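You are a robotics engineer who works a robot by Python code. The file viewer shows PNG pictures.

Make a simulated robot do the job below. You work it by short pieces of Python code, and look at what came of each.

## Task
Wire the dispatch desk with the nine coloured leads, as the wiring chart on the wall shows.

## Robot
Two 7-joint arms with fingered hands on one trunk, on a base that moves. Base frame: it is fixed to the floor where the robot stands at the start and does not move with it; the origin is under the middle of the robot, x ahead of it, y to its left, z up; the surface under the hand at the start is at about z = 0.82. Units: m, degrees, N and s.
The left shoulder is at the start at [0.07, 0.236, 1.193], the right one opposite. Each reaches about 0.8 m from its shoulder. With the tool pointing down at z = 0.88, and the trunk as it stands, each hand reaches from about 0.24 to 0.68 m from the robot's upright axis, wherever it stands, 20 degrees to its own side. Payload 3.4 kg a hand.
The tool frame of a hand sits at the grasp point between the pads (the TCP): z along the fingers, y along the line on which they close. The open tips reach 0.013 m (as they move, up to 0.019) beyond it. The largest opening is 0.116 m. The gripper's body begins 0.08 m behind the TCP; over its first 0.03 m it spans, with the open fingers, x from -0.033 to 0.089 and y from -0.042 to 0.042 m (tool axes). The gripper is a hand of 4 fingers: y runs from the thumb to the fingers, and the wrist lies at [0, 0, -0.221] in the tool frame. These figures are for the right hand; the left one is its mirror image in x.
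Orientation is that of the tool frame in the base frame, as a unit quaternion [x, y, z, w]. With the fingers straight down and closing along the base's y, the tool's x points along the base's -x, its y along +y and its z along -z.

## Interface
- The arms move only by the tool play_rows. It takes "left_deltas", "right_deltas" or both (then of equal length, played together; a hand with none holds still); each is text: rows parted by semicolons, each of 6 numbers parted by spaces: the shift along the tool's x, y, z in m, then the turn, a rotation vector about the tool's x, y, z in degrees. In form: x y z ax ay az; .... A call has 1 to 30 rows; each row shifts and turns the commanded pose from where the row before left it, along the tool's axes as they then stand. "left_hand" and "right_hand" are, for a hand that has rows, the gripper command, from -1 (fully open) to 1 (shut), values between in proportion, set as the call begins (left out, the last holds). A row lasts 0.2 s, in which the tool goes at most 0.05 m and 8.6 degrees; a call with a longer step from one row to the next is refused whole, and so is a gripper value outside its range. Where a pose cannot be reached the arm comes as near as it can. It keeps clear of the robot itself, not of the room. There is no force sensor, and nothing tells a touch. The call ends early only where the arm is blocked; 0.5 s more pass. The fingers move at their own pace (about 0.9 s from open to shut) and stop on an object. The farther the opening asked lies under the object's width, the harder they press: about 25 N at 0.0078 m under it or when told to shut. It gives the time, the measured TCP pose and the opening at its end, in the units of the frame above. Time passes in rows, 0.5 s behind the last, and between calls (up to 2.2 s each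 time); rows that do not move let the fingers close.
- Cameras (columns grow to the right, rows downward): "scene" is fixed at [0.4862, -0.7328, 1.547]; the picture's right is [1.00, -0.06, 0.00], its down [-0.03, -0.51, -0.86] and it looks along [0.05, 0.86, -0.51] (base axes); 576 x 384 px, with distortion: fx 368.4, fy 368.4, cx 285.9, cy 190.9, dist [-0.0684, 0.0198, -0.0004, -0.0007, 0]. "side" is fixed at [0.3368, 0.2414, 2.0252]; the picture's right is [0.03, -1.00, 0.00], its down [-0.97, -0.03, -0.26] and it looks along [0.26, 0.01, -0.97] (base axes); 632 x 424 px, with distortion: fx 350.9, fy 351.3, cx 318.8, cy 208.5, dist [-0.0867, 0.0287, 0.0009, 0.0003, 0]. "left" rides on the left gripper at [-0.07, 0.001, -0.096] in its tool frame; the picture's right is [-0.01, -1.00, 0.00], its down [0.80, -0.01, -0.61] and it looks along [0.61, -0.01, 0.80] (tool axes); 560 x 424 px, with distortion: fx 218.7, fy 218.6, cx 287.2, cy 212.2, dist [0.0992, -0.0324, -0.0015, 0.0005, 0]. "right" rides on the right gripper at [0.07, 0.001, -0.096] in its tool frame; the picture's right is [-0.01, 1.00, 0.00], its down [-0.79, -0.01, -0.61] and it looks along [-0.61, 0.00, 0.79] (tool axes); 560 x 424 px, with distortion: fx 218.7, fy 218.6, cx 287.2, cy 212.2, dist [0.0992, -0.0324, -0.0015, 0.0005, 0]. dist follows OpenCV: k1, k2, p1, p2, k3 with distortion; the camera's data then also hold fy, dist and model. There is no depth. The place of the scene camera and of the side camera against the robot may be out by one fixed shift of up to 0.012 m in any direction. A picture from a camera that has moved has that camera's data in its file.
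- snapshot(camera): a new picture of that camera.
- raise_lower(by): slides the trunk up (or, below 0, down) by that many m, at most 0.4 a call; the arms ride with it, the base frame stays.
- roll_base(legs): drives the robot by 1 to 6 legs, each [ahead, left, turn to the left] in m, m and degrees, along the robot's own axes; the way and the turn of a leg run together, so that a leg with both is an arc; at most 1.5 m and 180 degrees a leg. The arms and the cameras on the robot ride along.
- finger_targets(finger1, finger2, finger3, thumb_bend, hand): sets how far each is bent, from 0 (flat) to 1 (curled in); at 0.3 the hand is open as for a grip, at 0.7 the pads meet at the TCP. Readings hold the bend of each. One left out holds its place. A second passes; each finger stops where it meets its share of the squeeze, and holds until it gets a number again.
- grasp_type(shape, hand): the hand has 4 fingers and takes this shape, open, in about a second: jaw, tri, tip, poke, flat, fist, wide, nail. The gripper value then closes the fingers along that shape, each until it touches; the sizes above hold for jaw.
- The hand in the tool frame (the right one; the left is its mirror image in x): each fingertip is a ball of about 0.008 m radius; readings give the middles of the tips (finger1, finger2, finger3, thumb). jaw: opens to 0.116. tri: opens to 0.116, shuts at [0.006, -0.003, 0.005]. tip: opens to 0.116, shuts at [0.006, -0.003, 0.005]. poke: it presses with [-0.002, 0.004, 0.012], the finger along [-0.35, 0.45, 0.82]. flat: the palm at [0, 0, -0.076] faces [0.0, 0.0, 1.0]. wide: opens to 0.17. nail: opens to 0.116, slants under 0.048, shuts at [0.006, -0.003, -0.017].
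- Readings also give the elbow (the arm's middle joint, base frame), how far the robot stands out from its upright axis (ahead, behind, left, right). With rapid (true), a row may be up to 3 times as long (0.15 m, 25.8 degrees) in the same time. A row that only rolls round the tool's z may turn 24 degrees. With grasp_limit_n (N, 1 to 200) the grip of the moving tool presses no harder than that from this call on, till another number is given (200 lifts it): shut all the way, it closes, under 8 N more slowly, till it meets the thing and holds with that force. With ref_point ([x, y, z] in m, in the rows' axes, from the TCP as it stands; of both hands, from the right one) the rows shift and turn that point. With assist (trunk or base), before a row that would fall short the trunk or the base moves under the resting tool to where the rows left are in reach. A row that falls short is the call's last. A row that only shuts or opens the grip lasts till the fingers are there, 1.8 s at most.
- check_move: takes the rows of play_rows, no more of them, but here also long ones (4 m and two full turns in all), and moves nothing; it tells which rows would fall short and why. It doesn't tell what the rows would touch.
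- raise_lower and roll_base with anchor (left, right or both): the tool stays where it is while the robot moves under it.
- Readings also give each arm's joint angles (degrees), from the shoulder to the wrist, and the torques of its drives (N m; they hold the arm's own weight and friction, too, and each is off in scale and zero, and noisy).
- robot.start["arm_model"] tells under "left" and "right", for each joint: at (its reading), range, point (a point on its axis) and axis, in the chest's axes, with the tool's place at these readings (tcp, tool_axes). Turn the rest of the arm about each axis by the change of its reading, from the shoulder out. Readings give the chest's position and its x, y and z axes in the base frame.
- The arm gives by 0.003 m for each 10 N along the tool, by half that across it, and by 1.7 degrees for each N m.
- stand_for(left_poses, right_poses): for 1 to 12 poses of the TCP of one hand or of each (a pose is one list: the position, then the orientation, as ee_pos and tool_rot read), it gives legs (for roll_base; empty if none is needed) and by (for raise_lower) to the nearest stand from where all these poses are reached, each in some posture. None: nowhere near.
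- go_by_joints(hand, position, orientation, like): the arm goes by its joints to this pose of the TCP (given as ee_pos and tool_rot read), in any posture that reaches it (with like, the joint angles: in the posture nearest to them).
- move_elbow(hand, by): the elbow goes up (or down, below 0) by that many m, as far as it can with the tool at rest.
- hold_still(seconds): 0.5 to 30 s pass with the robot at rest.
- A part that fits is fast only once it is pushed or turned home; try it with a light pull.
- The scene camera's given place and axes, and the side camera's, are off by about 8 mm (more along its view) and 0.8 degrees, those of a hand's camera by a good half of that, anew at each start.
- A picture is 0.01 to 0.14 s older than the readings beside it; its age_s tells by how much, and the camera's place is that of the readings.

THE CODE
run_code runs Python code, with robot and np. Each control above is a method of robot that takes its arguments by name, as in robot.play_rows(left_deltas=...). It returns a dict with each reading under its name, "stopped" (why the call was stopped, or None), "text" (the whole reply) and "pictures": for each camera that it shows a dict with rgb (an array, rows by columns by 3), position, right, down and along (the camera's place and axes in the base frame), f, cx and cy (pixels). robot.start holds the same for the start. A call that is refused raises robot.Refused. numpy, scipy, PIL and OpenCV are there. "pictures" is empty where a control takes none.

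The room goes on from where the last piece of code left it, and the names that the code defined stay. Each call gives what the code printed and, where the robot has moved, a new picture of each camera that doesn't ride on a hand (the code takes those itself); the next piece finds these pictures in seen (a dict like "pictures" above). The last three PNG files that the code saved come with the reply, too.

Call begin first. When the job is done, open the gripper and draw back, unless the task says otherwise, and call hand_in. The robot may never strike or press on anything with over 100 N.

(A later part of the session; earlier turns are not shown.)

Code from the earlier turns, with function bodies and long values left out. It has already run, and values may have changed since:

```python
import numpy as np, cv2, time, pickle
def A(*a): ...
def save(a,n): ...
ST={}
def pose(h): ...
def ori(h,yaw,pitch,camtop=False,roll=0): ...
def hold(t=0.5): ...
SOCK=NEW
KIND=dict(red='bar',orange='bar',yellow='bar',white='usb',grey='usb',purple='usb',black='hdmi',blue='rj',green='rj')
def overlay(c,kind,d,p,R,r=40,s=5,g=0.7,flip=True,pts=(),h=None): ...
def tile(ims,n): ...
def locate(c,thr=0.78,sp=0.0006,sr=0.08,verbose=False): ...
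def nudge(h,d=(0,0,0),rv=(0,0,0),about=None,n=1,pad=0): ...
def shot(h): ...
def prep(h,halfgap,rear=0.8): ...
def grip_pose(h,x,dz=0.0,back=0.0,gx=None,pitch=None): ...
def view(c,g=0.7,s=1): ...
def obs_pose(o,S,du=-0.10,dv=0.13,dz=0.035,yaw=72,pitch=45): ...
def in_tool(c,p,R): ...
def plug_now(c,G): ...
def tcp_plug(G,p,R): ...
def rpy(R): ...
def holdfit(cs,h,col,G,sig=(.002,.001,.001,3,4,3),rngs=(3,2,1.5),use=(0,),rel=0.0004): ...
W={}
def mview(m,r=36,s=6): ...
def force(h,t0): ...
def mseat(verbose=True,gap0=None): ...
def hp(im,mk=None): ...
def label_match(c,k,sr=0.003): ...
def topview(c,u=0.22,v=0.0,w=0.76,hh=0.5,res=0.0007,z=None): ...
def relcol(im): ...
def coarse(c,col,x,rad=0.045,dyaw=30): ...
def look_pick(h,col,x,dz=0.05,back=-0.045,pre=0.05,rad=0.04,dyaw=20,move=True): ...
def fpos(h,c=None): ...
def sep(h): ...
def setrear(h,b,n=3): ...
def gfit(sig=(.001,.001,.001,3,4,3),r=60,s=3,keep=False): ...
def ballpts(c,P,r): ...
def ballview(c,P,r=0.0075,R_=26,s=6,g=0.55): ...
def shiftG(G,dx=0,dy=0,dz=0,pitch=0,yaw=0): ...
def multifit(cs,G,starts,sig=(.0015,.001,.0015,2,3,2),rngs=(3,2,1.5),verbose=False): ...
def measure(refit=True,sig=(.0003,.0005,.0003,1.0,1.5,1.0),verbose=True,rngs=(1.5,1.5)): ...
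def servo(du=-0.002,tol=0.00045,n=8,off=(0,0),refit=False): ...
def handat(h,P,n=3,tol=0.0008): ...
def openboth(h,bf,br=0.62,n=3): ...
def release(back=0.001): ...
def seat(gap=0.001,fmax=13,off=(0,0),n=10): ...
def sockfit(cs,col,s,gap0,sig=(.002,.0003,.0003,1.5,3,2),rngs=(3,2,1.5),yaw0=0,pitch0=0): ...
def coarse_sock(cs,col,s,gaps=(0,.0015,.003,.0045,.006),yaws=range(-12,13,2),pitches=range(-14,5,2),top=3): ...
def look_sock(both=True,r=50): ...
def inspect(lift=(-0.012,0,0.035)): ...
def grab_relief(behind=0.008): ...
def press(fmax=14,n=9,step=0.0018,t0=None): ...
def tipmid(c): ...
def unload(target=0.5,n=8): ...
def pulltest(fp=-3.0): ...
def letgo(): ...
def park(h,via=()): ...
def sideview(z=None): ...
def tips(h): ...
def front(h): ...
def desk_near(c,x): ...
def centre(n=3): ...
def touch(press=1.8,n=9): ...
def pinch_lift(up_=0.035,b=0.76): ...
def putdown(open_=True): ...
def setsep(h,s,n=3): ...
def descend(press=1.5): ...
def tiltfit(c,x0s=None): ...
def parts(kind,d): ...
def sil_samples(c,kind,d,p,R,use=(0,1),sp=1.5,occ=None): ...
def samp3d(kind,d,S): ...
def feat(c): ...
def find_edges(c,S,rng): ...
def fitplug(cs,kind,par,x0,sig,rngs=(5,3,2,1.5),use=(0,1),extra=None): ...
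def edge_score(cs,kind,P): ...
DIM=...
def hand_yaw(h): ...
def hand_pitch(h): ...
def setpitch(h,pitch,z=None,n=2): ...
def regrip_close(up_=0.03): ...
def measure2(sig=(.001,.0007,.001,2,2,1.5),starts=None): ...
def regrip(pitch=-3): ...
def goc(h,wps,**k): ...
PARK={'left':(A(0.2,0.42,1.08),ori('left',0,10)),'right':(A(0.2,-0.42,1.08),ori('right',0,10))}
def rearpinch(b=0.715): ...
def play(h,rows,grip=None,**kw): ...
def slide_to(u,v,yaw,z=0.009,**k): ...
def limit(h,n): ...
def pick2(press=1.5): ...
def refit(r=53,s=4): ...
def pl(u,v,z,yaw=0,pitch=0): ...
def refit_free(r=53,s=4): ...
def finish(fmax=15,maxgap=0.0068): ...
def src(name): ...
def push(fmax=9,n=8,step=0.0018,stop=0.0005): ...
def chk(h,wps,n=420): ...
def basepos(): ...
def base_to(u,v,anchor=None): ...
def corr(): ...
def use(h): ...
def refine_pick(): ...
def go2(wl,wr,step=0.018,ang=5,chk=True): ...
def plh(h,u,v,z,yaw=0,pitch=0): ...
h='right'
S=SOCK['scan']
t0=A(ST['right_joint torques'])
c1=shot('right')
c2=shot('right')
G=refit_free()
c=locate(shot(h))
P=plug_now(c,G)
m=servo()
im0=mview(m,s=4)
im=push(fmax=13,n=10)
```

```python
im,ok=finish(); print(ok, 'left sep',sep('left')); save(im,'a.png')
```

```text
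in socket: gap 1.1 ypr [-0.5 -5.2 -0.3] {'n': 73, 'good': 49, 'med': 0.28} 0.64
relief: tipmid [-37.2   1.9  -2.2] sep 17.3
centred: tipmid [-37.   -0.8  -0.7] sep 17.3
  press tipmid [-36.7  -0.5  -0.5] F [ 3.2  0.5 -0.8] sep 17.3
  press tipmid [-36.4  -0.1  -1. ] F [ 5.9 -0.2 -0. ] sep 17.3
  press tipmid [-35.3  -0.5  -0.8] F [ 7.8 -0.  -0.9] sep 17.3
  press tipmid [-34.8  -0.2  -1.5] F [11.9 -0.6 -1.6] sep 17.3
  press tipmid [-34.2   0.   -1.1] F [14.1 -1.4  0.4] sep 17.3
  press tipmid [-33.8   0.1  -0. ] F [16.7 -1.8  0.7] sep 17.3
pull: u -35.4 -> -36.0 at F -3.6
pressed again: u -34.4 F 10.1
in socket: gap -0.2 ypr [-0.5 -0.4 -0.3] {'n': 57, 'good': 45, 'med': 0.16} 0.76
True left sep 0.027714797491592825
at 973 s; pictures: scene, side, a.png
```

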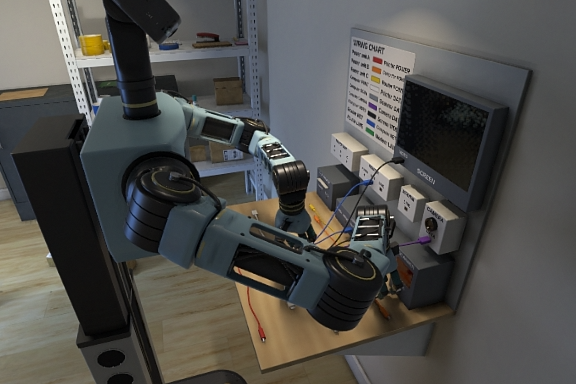

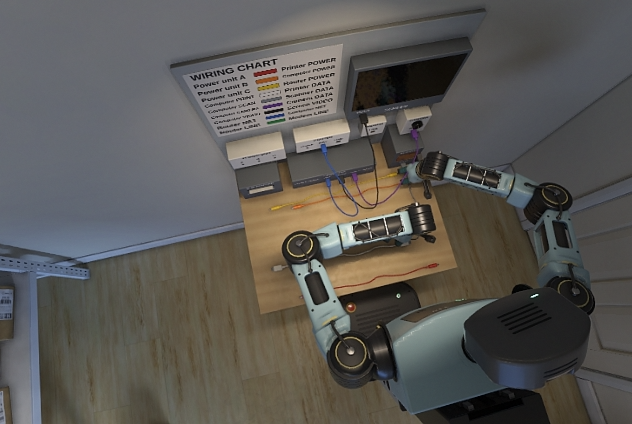

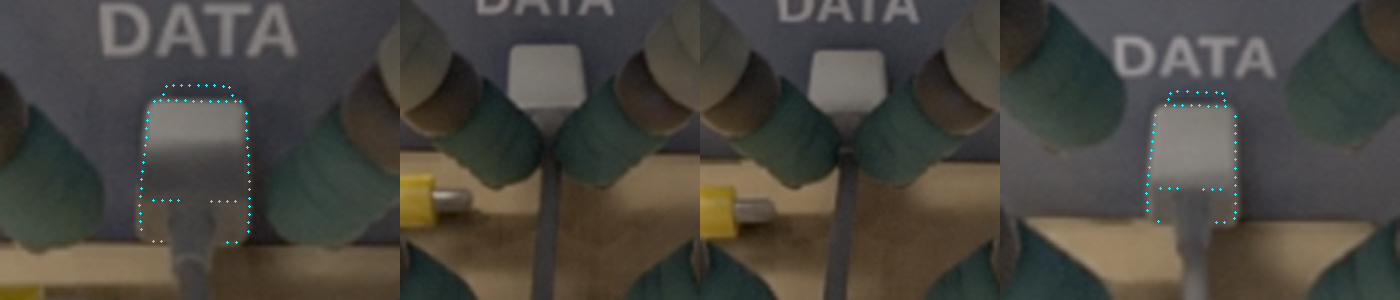

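```python
code='''
def parkpose(h):
    b=basepos(); p,R=PARK[h]; return p+A(b[0]+0.178,b[1],0),R
'''
open('lib42.py','w').write(code); exec(code)
h='right'; p,R=pose(h)
goc(h,[(p+A(-0.008,-0.02,0.008),R),(p+A(-0.012,-0.11,0.012),R)],step=0.012)
goc(h,[(A(0.27,-0.43,0.95),R),parkpose(h)]); hold()
use('left'); h='left'; W['s']='cscan'; S=SOCK['cscan']
im=refit(); G=refit_free(); c=shot(h)
save(np.hstack([view(c),im,overlay(c,'usb',DIM['usb'],*plug_now(c,G),r=53,s=4)]),'a.png'); save(topview(sideview()),'b.png')
```

```text
refit 0.69 [49.8 -0.3 -0.8] change [-0.1 -0.2 -0.5] sep 27.7 tips in plug [-19.6  -0.6   2. ]
free 0.70 [49.7 -1.3 -0.8] tips in plug [-20.6  -0.6   3.1] 29 39
at 978 s; pictures: scene, side, a.png, b.png
```

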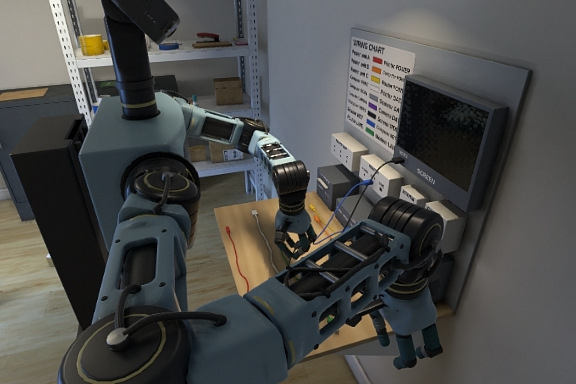

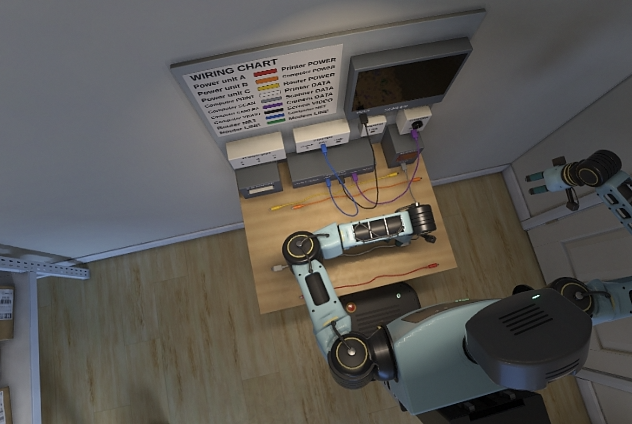

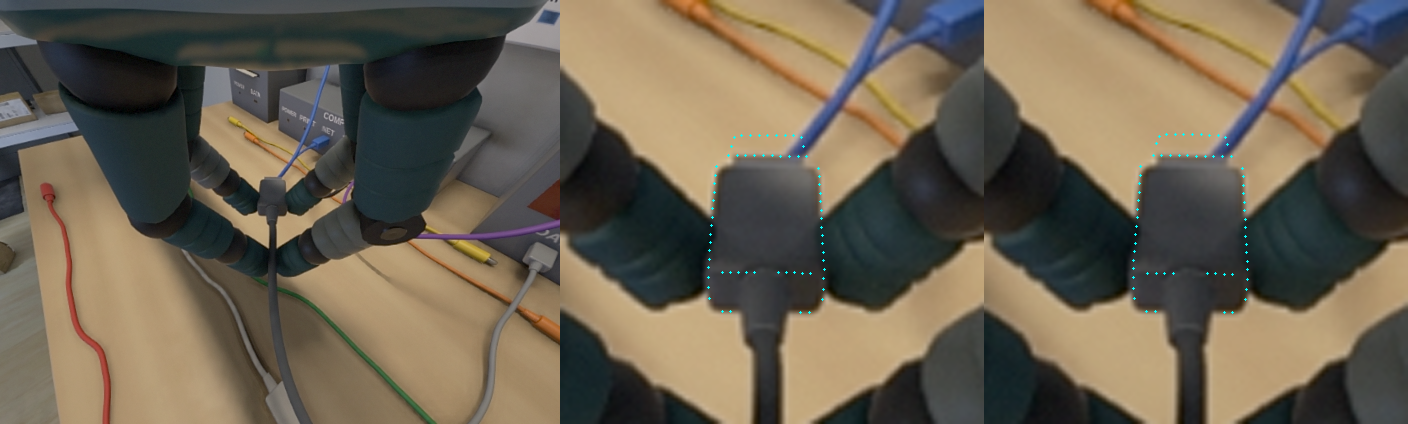

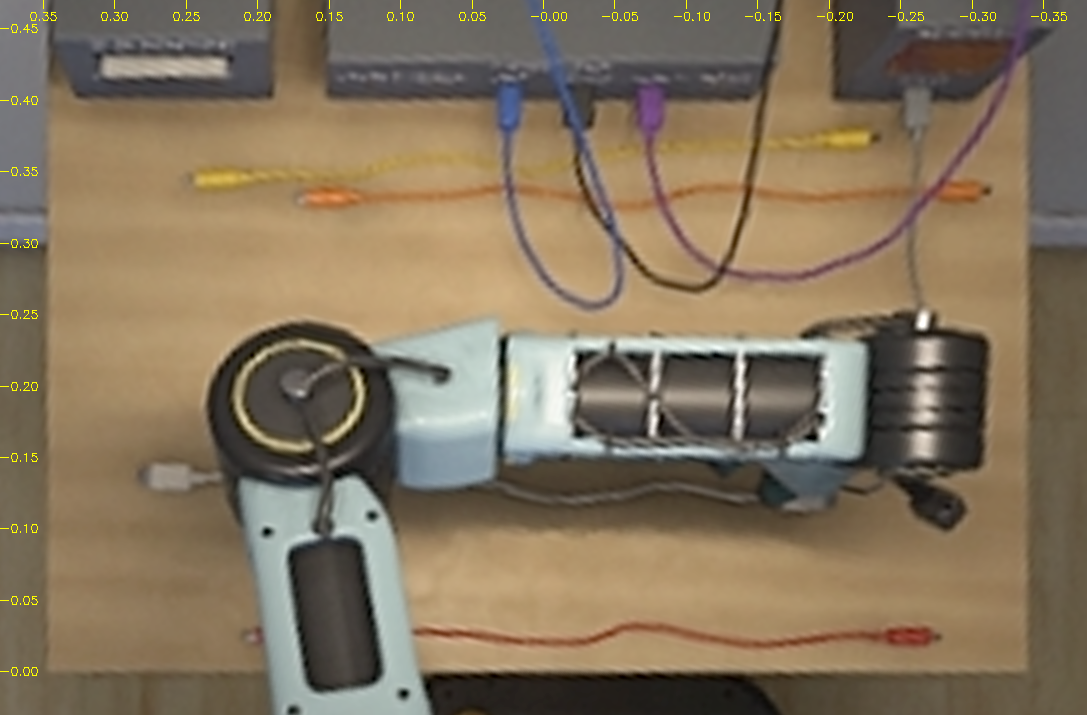

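```python
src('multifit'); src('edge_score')
code='''
def refit_wide(c=None,dxs=(0,-.002,-.004,.002),pts=(-4,0,4,8),dzs=(0,-.0015,.0015)):
    h,col=W['h'],W['col']; c=c or shot(h)
    sc,G,q,P=multifit([c],W['G'],[dict(dx=dx,dz=dz,pitch=pt) for dx in dxs for pt in pts for dz in dzs],sig=(.002,.001,.0012,3,4,2),rngs=(2.5,1.5,1.5))
    print('wide %.2f'%sc,rpy(P[0][1]),'theta %.1f'%np.degrees(np.arcsin(G[1][2,0])),'tips in plug',(((c['tips'][1:3].mean(0)-G[0])@G[1])*1e3).round(1),q['good'],q['n']); W['G']=G
    return overlay(c,KIND[col],DIM[KIND[col]],*P[0][:2],r=53,s=4)
'''
open('lib43.py','w').write(code); exec(code)
save(refit_wide(c),'a.png')
```

```text
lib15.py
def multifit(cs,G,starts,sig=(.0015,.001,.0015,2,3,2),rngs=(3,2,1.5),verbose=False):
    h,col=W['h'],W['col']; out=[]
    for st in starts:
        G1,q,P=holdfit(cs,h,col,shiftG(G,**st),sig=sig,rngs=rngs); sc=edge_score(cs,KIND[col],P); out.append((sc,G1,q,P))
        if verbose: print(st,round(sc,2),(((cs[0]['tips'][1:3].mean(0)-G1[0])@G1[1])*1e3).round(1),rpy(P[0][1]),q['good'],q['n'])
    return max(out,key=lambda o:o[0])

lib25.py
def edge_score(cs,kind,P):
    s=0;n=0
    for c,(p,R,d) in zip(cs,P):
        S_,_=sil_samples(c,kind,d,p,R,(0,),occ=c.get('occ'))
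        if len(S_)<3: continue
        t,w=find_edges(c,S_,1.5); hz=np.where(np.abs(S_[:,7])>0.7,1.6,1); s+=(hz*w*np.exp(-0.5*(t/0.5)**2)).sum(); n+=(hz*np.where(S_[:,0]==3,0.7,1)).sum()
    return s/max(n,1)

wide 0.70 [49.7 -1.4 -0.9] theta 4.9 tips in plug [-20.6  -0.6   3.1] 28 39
at 978 s; pictures: a.png
```

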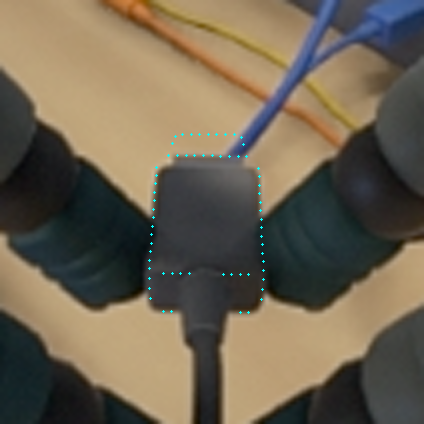

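```python
save(refit_wide(c,dxs=(0,-.002,-.004),pts=(6,9,12),dzs=(-.002,-.0035,-.005)),'a.png')
```

```text
wide 0.59 [49.7  4.8 -0.3] theta 11.0 tips in plug [-21.4  -0.4   3.9] 23 40
at 978 s; pictures: a.png
```

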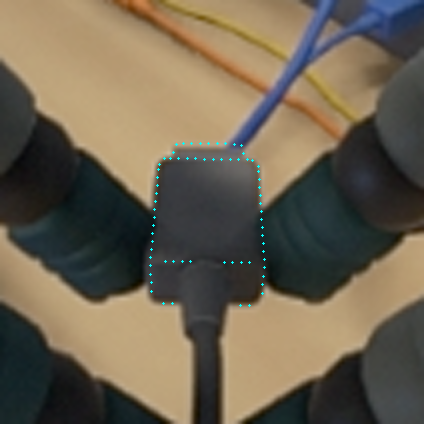

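```python
cs3=[c,shot(h),shot(h)]
Gs=[]
for cc in cs3:
    G=W['G']
    for it in range(3):
        G,q,P=holdfit([cc],h,'grey',G,sig=(.003,.001,.003,3,4,2),rngs=(2,1.5,1.5),use=(0,1))
    print('theta %.1f'%np.degrees(np.arcsin(G[1][2,0])),'tips in plug',(((cc['tips'][1:3].mean(0)-G[0])@G[1])*1e3).round(1),q['good'],q['n'],round(edge_score([cc],'usb',P),2)); Gs.append(G)
save(overlay(cc,'usb',DIM['usb'],*P[0][:2],r=35,s=10),'a.png')
```

```text
theta 14.7 tips in plug [-17.8  -0.8   0.7] 39 56 0.64
theta 14.7 tips in plug [-17.8  -0.8   0.6] 40 57 0.66
theta 14.7 tips in plug [-17.7  -0.8   0.6] 39 57 0.64
at 978 s; pictures: a.png
```

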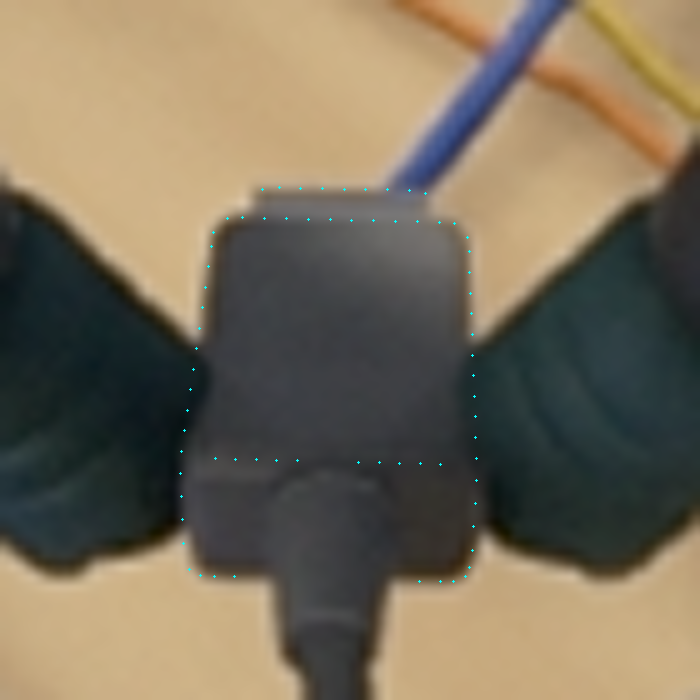

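```python
code='''
def refit_nose(c=None,sig=(.003,.001,.003,3,4,2),n=3,s=4,r=53):
    h,col=W['h'],W['col']; c=c or shot(h); G=W['G']
    for it in range(n): G,q,P=holdfit([c],h,col,G,sig=sig,rngs=(2,1.5,1.5),use=(0,1))
    print('nosefit',rpy(P[0][1]),'theta %.1f'%np.degrees(np.arcsin(G[1][2,0])),'tips in plug',(((c['tips'][1:3].mean(0)-G[0])@G[1])*1e3).round(1),q['good'],q['n'],round(edge_score([c],KIND[col],P),2),'sep %.1f'%(sep(h)*1e3)); W['G']=G
    return overlay(c,KIND[col],DIM[KIND[col]],*P[0][:2],r=r,s=s)
'''
open('lib44.py','w').write(code); exec(code)
W['G']=Gs[1]
wps=[pl(0.22,-0.15,0.975,15),pl(0.31,-0.16,0.975,0),pl(0.358,-0.158,0.935)]
chk(h,wps+[pl(0.37,-0.135,0.885),pl(0.375,-0.122,0.853),pl(0.405,-0.122,0.851)])
goc(h,wps,step=0.015,ang=5); hold(); c=locate(shot(h)); print(c['labels'],c['corr']); save(view(c),'a.png')
```

```text
left OK
['cnet', 'cprint', 'cscan'] [0.0002 0.0003 0.0002]
at 983 s; pictures: scene, side, a.png
```

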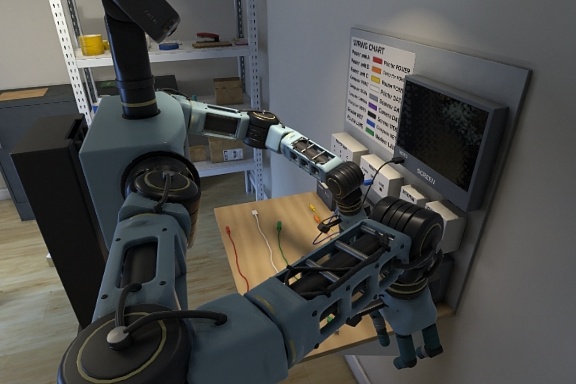

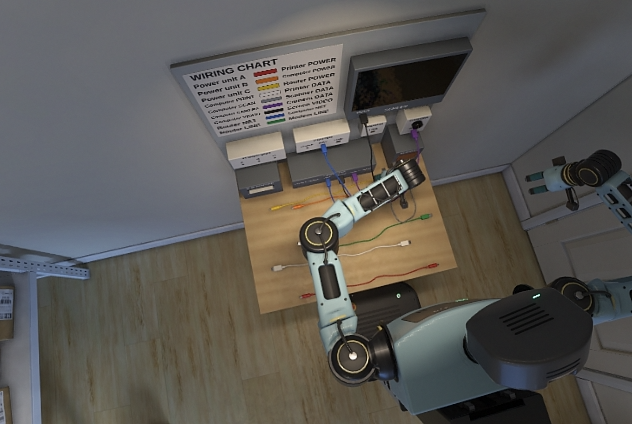

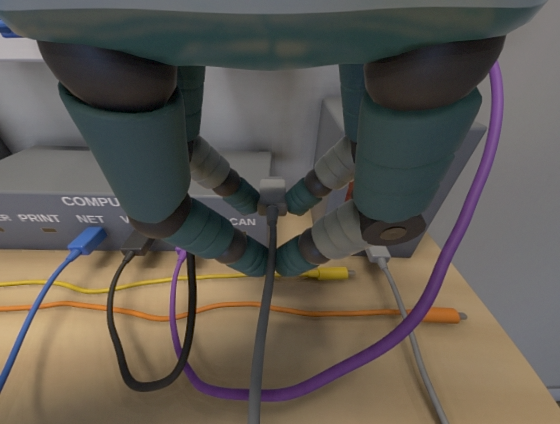

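```python
t0=A(ST['left_joint torques']); ims=[]
for w in [pl(0.364,-0.155,0.90),pl(0.370,-0.135,0.877),pl(0.374,-0.122,0.854)]:
    goc(h,[w],step=0.008); hold(); c=locate(shot(h)); print(force(h,t0).round(1),sep(h),c['labels'],c['corr']); ims.append(view(c))
save(np.hstack(ims),'a.png')
```

```text
[ 0.3 -0.  -1.1] 0.027714797491592825 ['cnet'] [ 0.0001 -0.      0.0001]
[-0.2 -0.1 -0.2] 0.027714797491592825 ['cnet', 'cscan'] [ 0.     -0.0001 -0.0001]
[-0.2 -0.2 -1. ] 0.027714797491592825 ['cscan'] [-0.0001  0.0003 -0.0004]
at 989 s; pictures: scene, side, a.png
```

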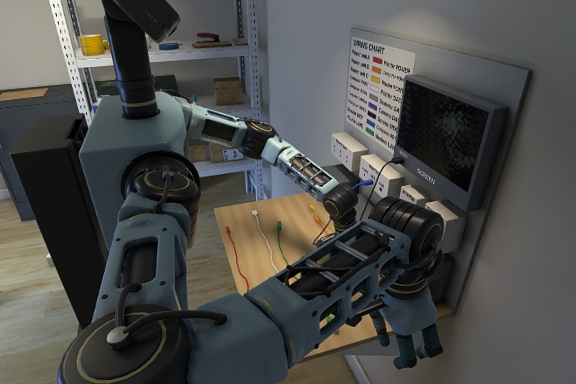

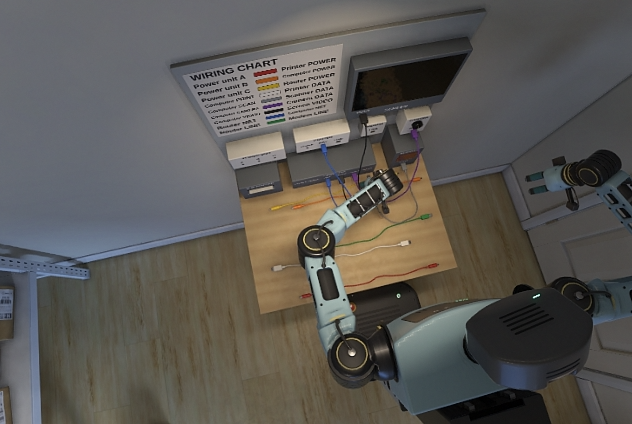

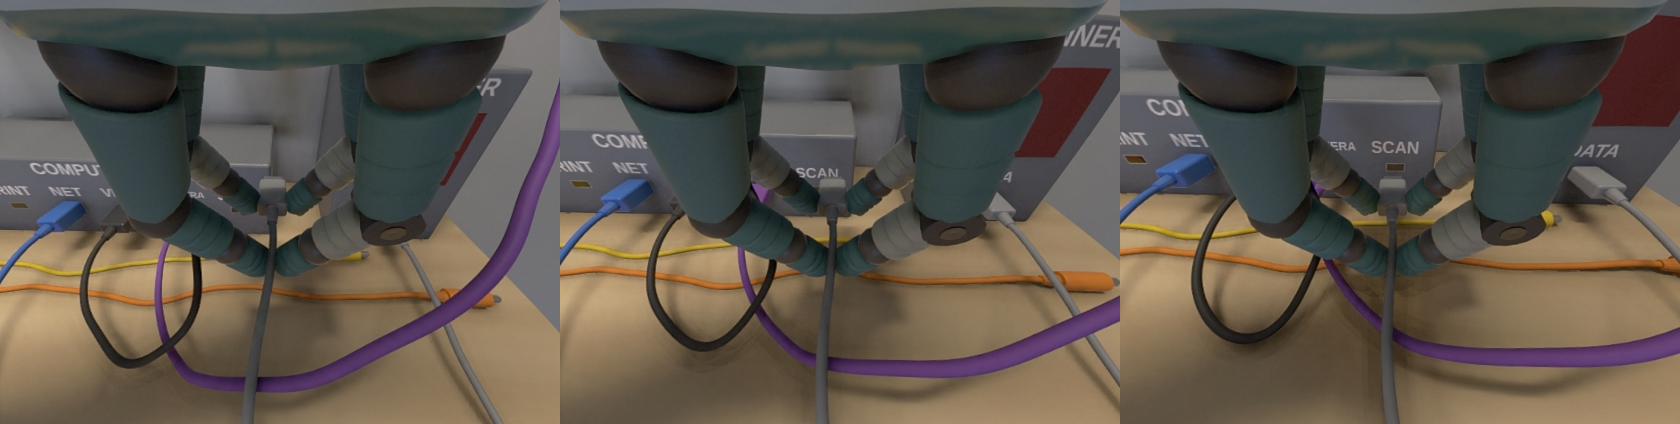

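```python
G0=W['G']; im1=refit(); m=servo(); print(force(h,t0).round(1))
c=shot(h); save(np.hstack([view(c),im1,cv2.resize(mview(m,s=6),(424,424))]),'a.png')
```

```text
refit 0.80 [ 0.3 -2.5 -0.3] change [ 0.  -2.4 -0.3] sep 27.7 tips in plug [-17.9  -0.9   0.7]
servo [[-21.3, 1.0, 3.2], [-5.6, 0.4, -0.7], [-1.3, -1.1, -0.2], [-2.5, 0.6, 0.5], [-1.4, -0.7, 0.1], [-2.0, 0.7, 0.1], [-2.0, 0.1, 0.2]]
tip [-2.   0.   0.1] gap 11.0 ypr [-0.1  0.1  0.3] dG [-0.  -0.1 -0.   0.2  0.2  0.1] 29/43 3 
[-0.3  0.2  0.5]
at 993 s; pictures: scene, side, a.png
```

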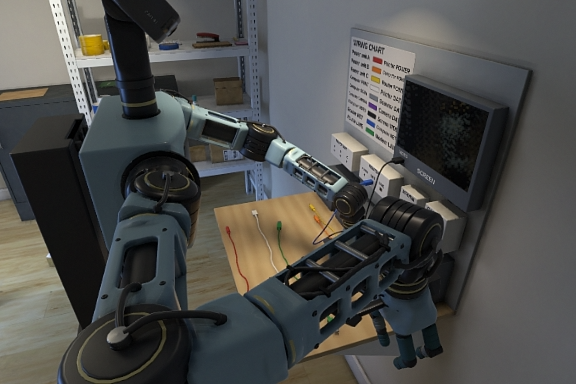

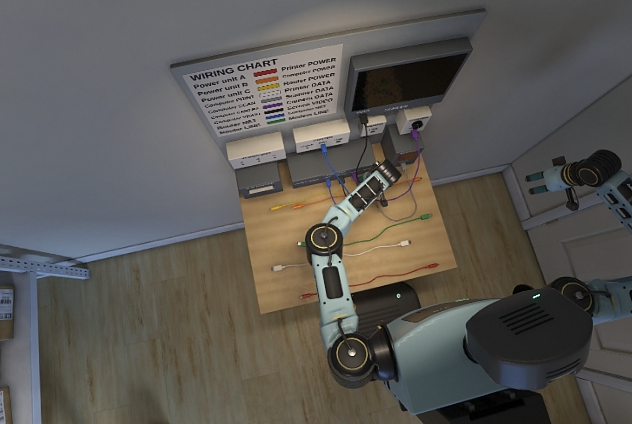

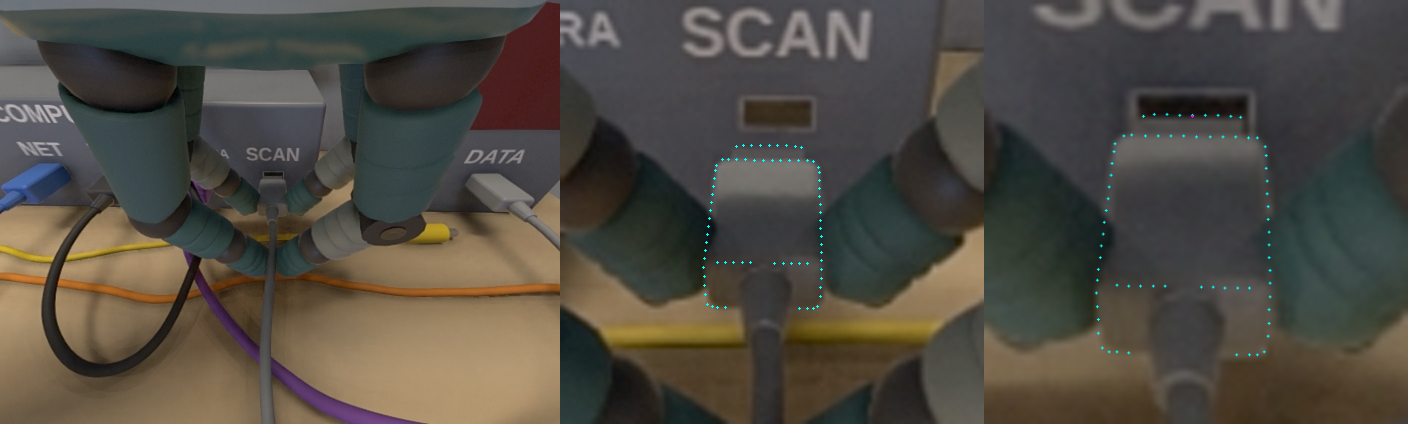

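```python
save(push(fmax=13,n=10),'a.png')
```

```text
tip [-0.5 -0.   0.8] gap 9.5 ypr [ 0.1 -1.6  0.3] dG [ 0.1 -0.   0.1  0.3 -1.6  0.3] 29/45 3 F [ 2.4 -1.1 -3.2] sep 27.7
tip [ 0.7 -0.2  0.7] gap 8.3 ypr [ 0.4 -1.9  0.3] dG [ 0.  -0.1  0.1  0.2 -1.9  0.6] 30/45 3 F [ 4.4 -1.8 -3. ] sep 27.7
tip [1.8 0.1 0.5] gap 7.2 ypr [ 0.7 -2.8  0.2] dG [ 0.  -0.2  0.1 -0.  -0.8  0.4] 29/43 3 F [ 6.5 -1.6 -4. ] sep 27.7
tip [2.5 0.4 0.1] gap 6.5 ypr [ 1.  -2.4  0.1] dG [ 0.1 -0.2  0.1 -0.1  0.4  0.2] 31/44 3 F [ 8.1 -1.7 -4. ] sep 27.7
tip [3.3 0.3 0.8] gap 5.7 ypr [ 1.  -2.9  0.2] dG [-0.3 -0.2  0.1  0.1 -0.4  0. ] 24/44 3 F [ 8.5 -1.4 -2. ] sep 27.7
tip [7.5 0.4 0.4] gap 1.5 ypr [ 1.6 -1.4 -0.3] dG [-1.1  0.  -0.1 -0.4  1.1  0.6] 13/34 3 F [ 3.4 -0.5 -1.6] sep 22.3
slip -0.9
at 997 s; pictures: scene, side, a.png
```

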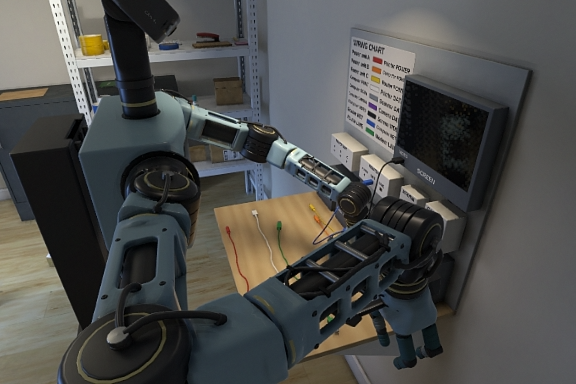

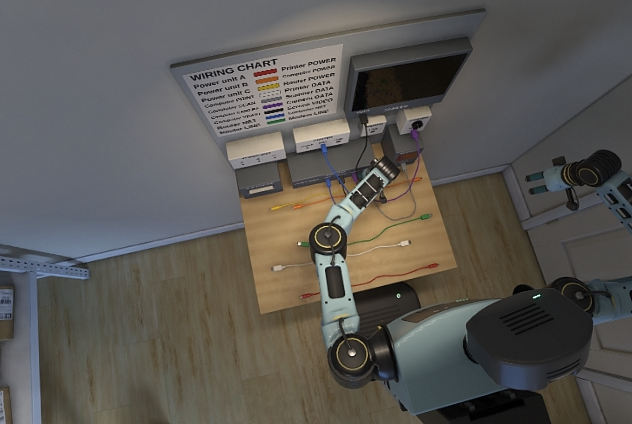

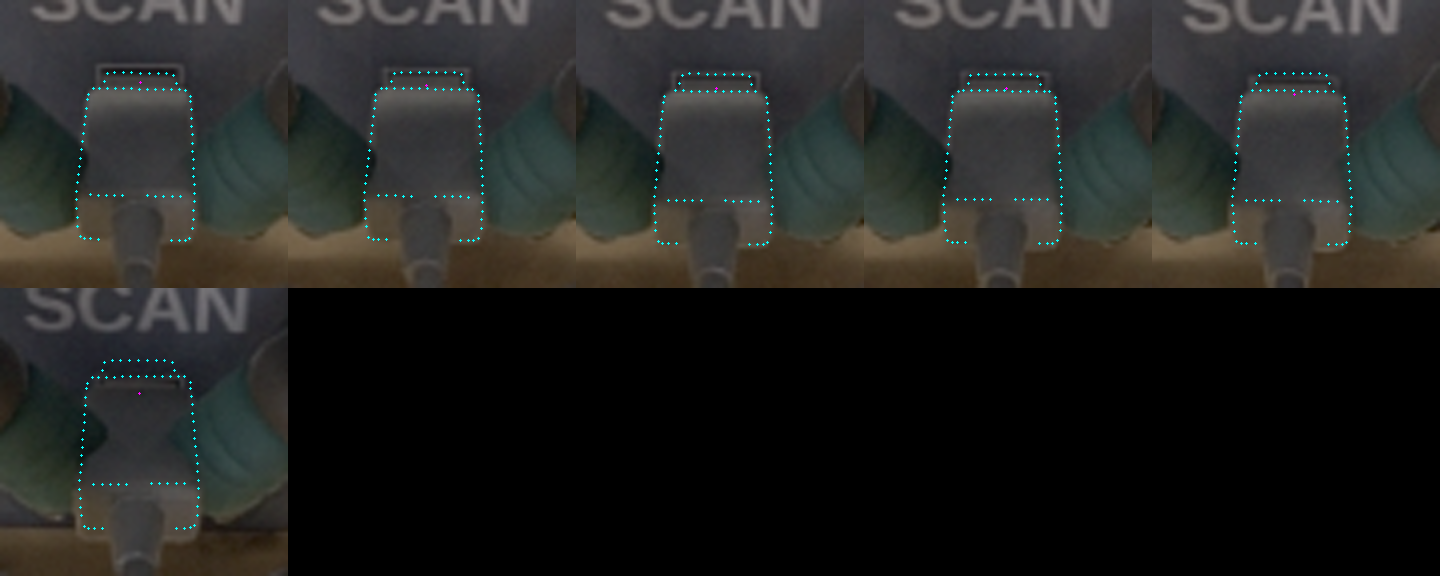

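```python
im,ok=finish(); print(ok); save(im,'a.png')
```

```text
in socket: gap 7.0 ypr [-3.8 -6.6 -0.3] {'n': 74, 'good': 53, 'med': 0.29} 0.65
False
at 1002 s; pictures: scene, side, a.png
```

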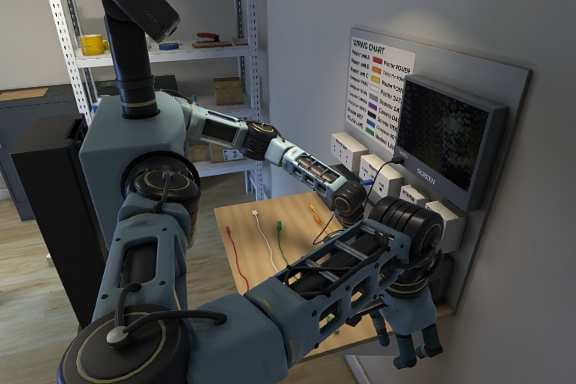

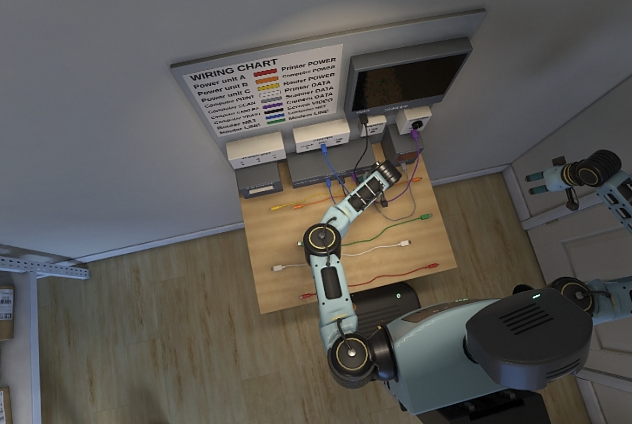

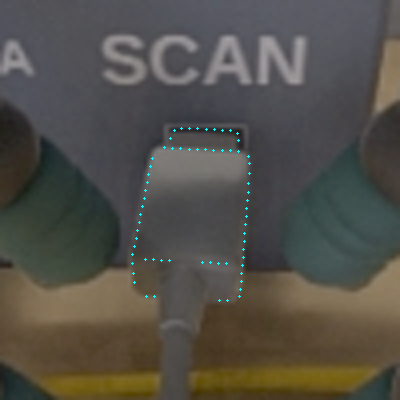

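```python
ims=grab_relief(); ims+=press(fmax=15,n=12); save(tile(ims,5),'a.png')
```

```text
relief: tipmid [-43.    2.9  -3.7] sep 17.9
centred: tipmid [-42.1   0.3  -0.4] sep 17.9
  press tipmid [-41.8   0.    0.1] F [ 3.4 -1.1 -1.4] sep 17.9
  press tipmid [-40.9  -0.3  -0.1] F [ 5.3 -1.6 -1.4] sep 17.9
  press tipmid [-39.5   0.1  -0.2] F [ 8.9 -2.4 -3.3] sep 17.9
  press tipmid [-39.   -0.5   0. ] F [ 9.8 -2.4 -0.8] sep 17.9
  press tipmid [-35.8  -0.2  -0.8] F [ 7.4 -1.6 -0.4] sep 17.9
  press tipmid [-34.6   0.2  -0.3] F [ 8.7 -1.5  0.2] sep 17.9
  press tipmid [-34.    0.7   0.6] F [11.9 -0.9 -1.8] sep 19.0
  press tipmid [-33.2  -0.9   0.7] F [15.6 -2.3 -3.3] sep 17.0
at 1012 s; pictures: scene, side, a.png
```

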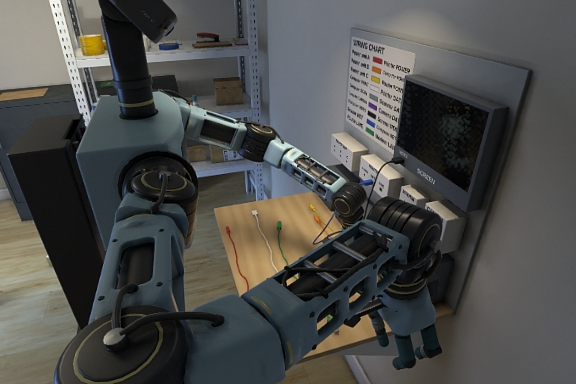

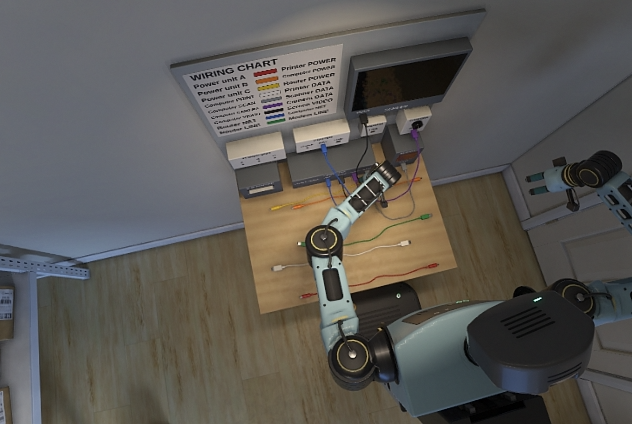

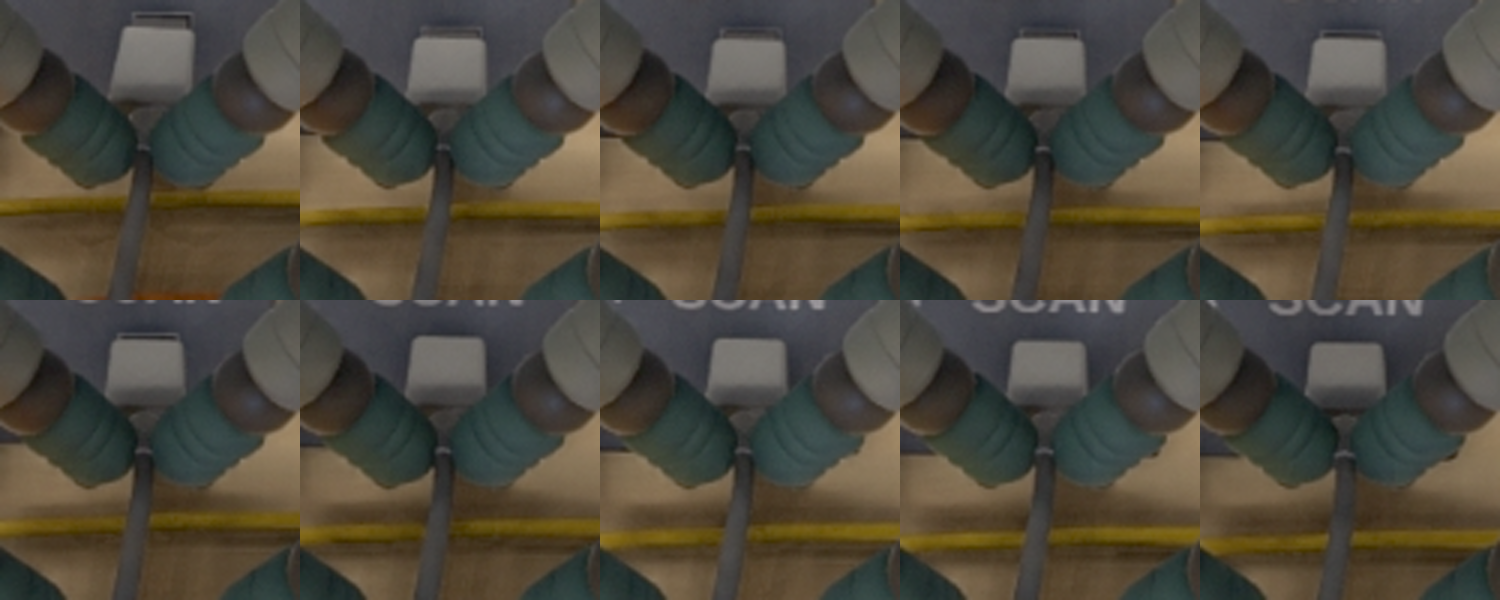

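```python
pulltest(); letgo(); nudge(h,(-0.004,0,0.033),n=4); hold(); im=look_sock(both=False)
p,R=pose(h)
goc(h,[(p+A(-0.01,-0.025,0.02),R),(p+A(-0.02,-0.035,0.06),R),(p+A(-0.06,-0.035,0.10),R),(p+A(-0.13,-0.03,0.11),R)],step=0.015); hold()
c=locate(shot(h)); save(np.hstack([view(c),cv2.resize(im,(424,424))]),'a.png')
```

```text
pull: u -34.4 -> -34.8 at F -5.4
pressed again: u -33.5 F 10.8
in socket: gap 0.1 ypr [-1.   0.8 -0.2] {'n': 59, 'good': 41, 'med': 0.13} 0.7
at 1026 s; pictures: scene, side, a.png
```

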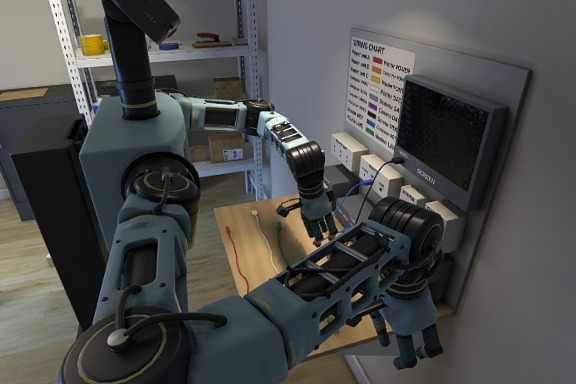

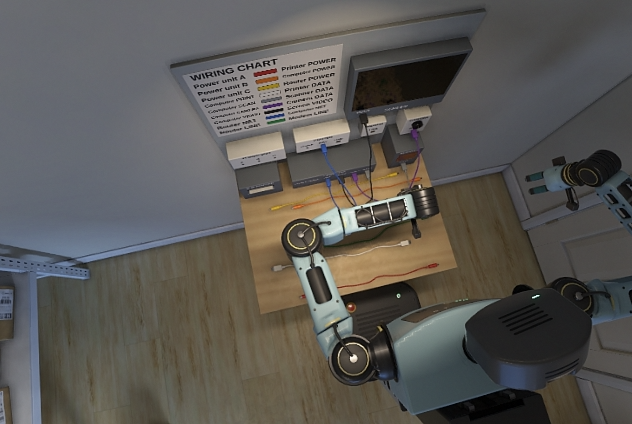

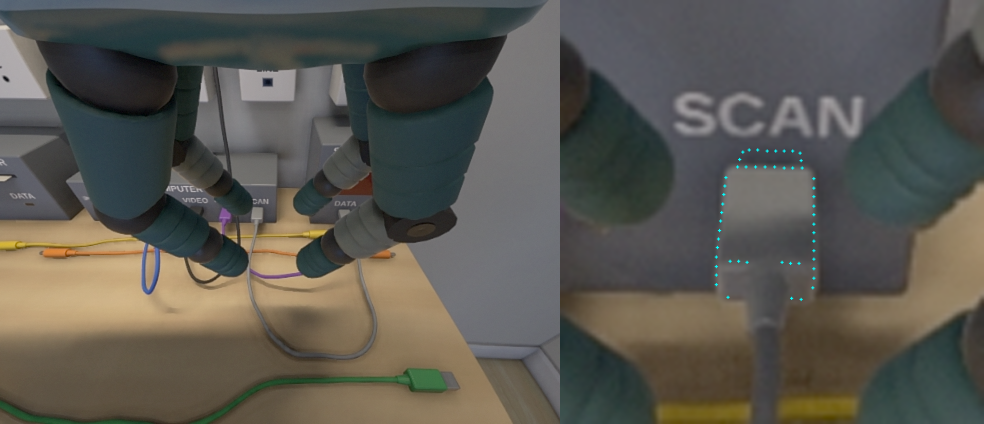

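```python
h='left'; use(h)
goc(h,[(A(0.2,0.0,1.0),ori(h,30,15)),(A(0.19,0.16,0.98),ori(h,70,18))]); 
prep(h,DIM['rj'][1]/2+0.004)
x=A(0.2,0.165,75); p,R=grip_pose(h,x,dz=0.05,back=-0.045); goc(h,[(p,R)])
look_pick(h,'green',x,pre=0); im1=refine_pick()
h='right'; use(h); PITCH=25
prep(h,DIM['rj'][1]/2+0.004)
x=A(0.198,-0.297,-89); p,R=grip_pose(h,x,dz=0.05,back=-0.045); goc(h,[(p+A(0,-0.02,0.08),R),(p,R)])
look_pick(h,'green',x,pre=0); im2=refine_pick(); PITCH=20
save(np.vstack([im1,im2]),'a.png')
```

```text
coarse 0.28 [ 0.1992  0.1541 70.    ] plug [ 0.1993  0.155  70.6217] {'n': 131, 'good': 68, 'med': 0.18}
refined 0.76 [ 0.201   0.1599 70.7694] {'n': 122, 'good': 100, 'med': 0.19}
coarse 0.34 [  0.1994  -0.2925 -89.    ] plug [  0.1995  -0.2967 -88.6691] {'n': 114, 'good': 81, 'med': 0.21}
refined 0.67 [  0.1995  -0.2967 -88.7235] {'n': 116, 'good': 83, 'med': 0.22}
at 1050 s; pictures: scene, side, a.png
```

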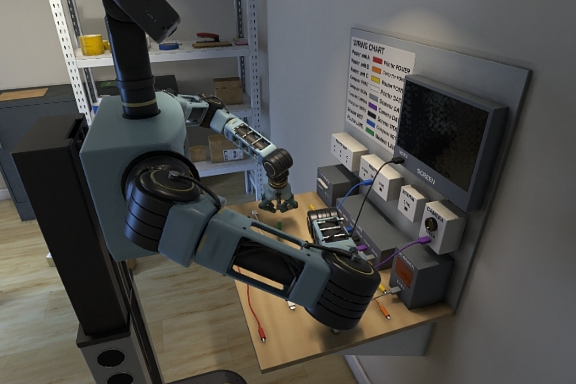

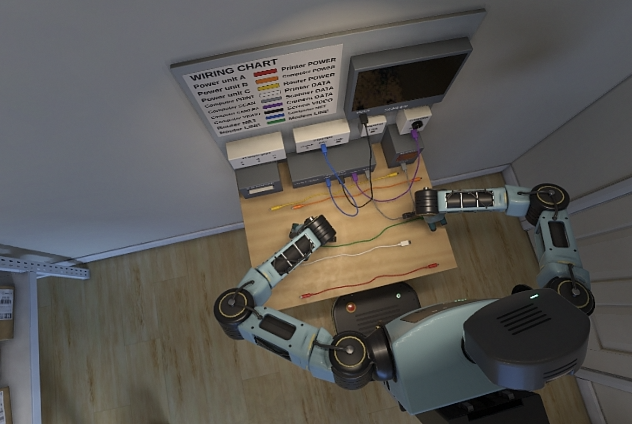

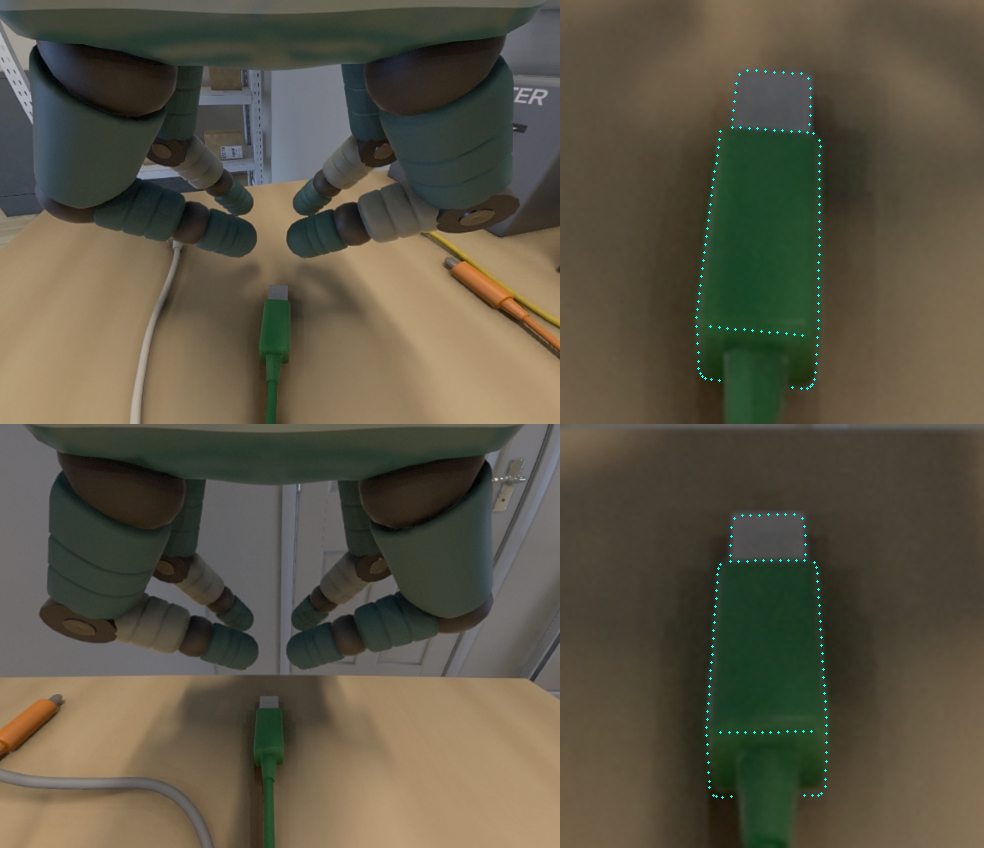

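```python
code='''
def pick_thick(pitch=20):
    global PITCH
    PITCH=pitch
    try:
        im1=descend(); im2=pinch_lift(0.03); rearpinch(); im3=refit()
    finally: PITCH=20
    return np.hstack([im1,im2,cv2.resize(im3,(360,360))])
'''
open('lib45.py','w').write(code); exec(code)
use('right'); im1=pick_thick(25)
use('left'); W['look']=shot('left'); refine_pick(); im2=pick_thick(20)
save(np.vstack([im1,im2]),'a.png'); print(sep('left'),sep('right'))
```

```text
centre: tips in plug [-18.   -2.2   8.3] yaw -88.1 0.6
centre: tips in plug [-21.6  -1.9   9.8] yaw -89.4 0.73
centre: tips in plug [-19.3  -0.1   8.5] yaw -88.2 0.66
pre [-0.0191  0.0149  0.0041 -0.0182 -0.0152  0.0041]
touch: z 7.6 [-0.5  0.1 -2.1]
sep 26.0 -> 26.4 lifted [-89.    1.5  -3.5] 0.76 tips in plug [-18.8  14.    3.3 -20.2 -12.3   3.6]
refit 0.79 [-89.5   1.   -4.2] change [-0.6 -0.4 -0.6] sep 26.4 tips in plug [-19.6   0.7   3.3]
refined 0.74 [ 0.1985  0.1575 76.5052] {'n': 126, 'good': 95, 'med': 0.16}
centre: tips in plug [-22.1  -0.9   6.5] yaw 76.3 0.91
centre: tips in plug [-22.2   0.2   6.8] yaw 76.6 0.86
pre [ 0.0193  0.0159  0.0044  0.0192 -0.0144  0.0046]
touch: z 7.9 [ 0.3  0.  -5.6]
sep 26.2 -> 26.2 lifted [75.8 -0.5 -2.3] 0.84 tips in plug [-22.6 -13.2   3.9 -22.5  13.    4.7]
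refit 0.89 [74.4 -1.2 -5.1] change [-1.5 -0.6 -2.9] sep 26.2 tips in plug [-22.7  -0.6   4.5]
0.02620477055804916 0.02641609357948295
at 1083 s; pictures: scene, side, a.png
```

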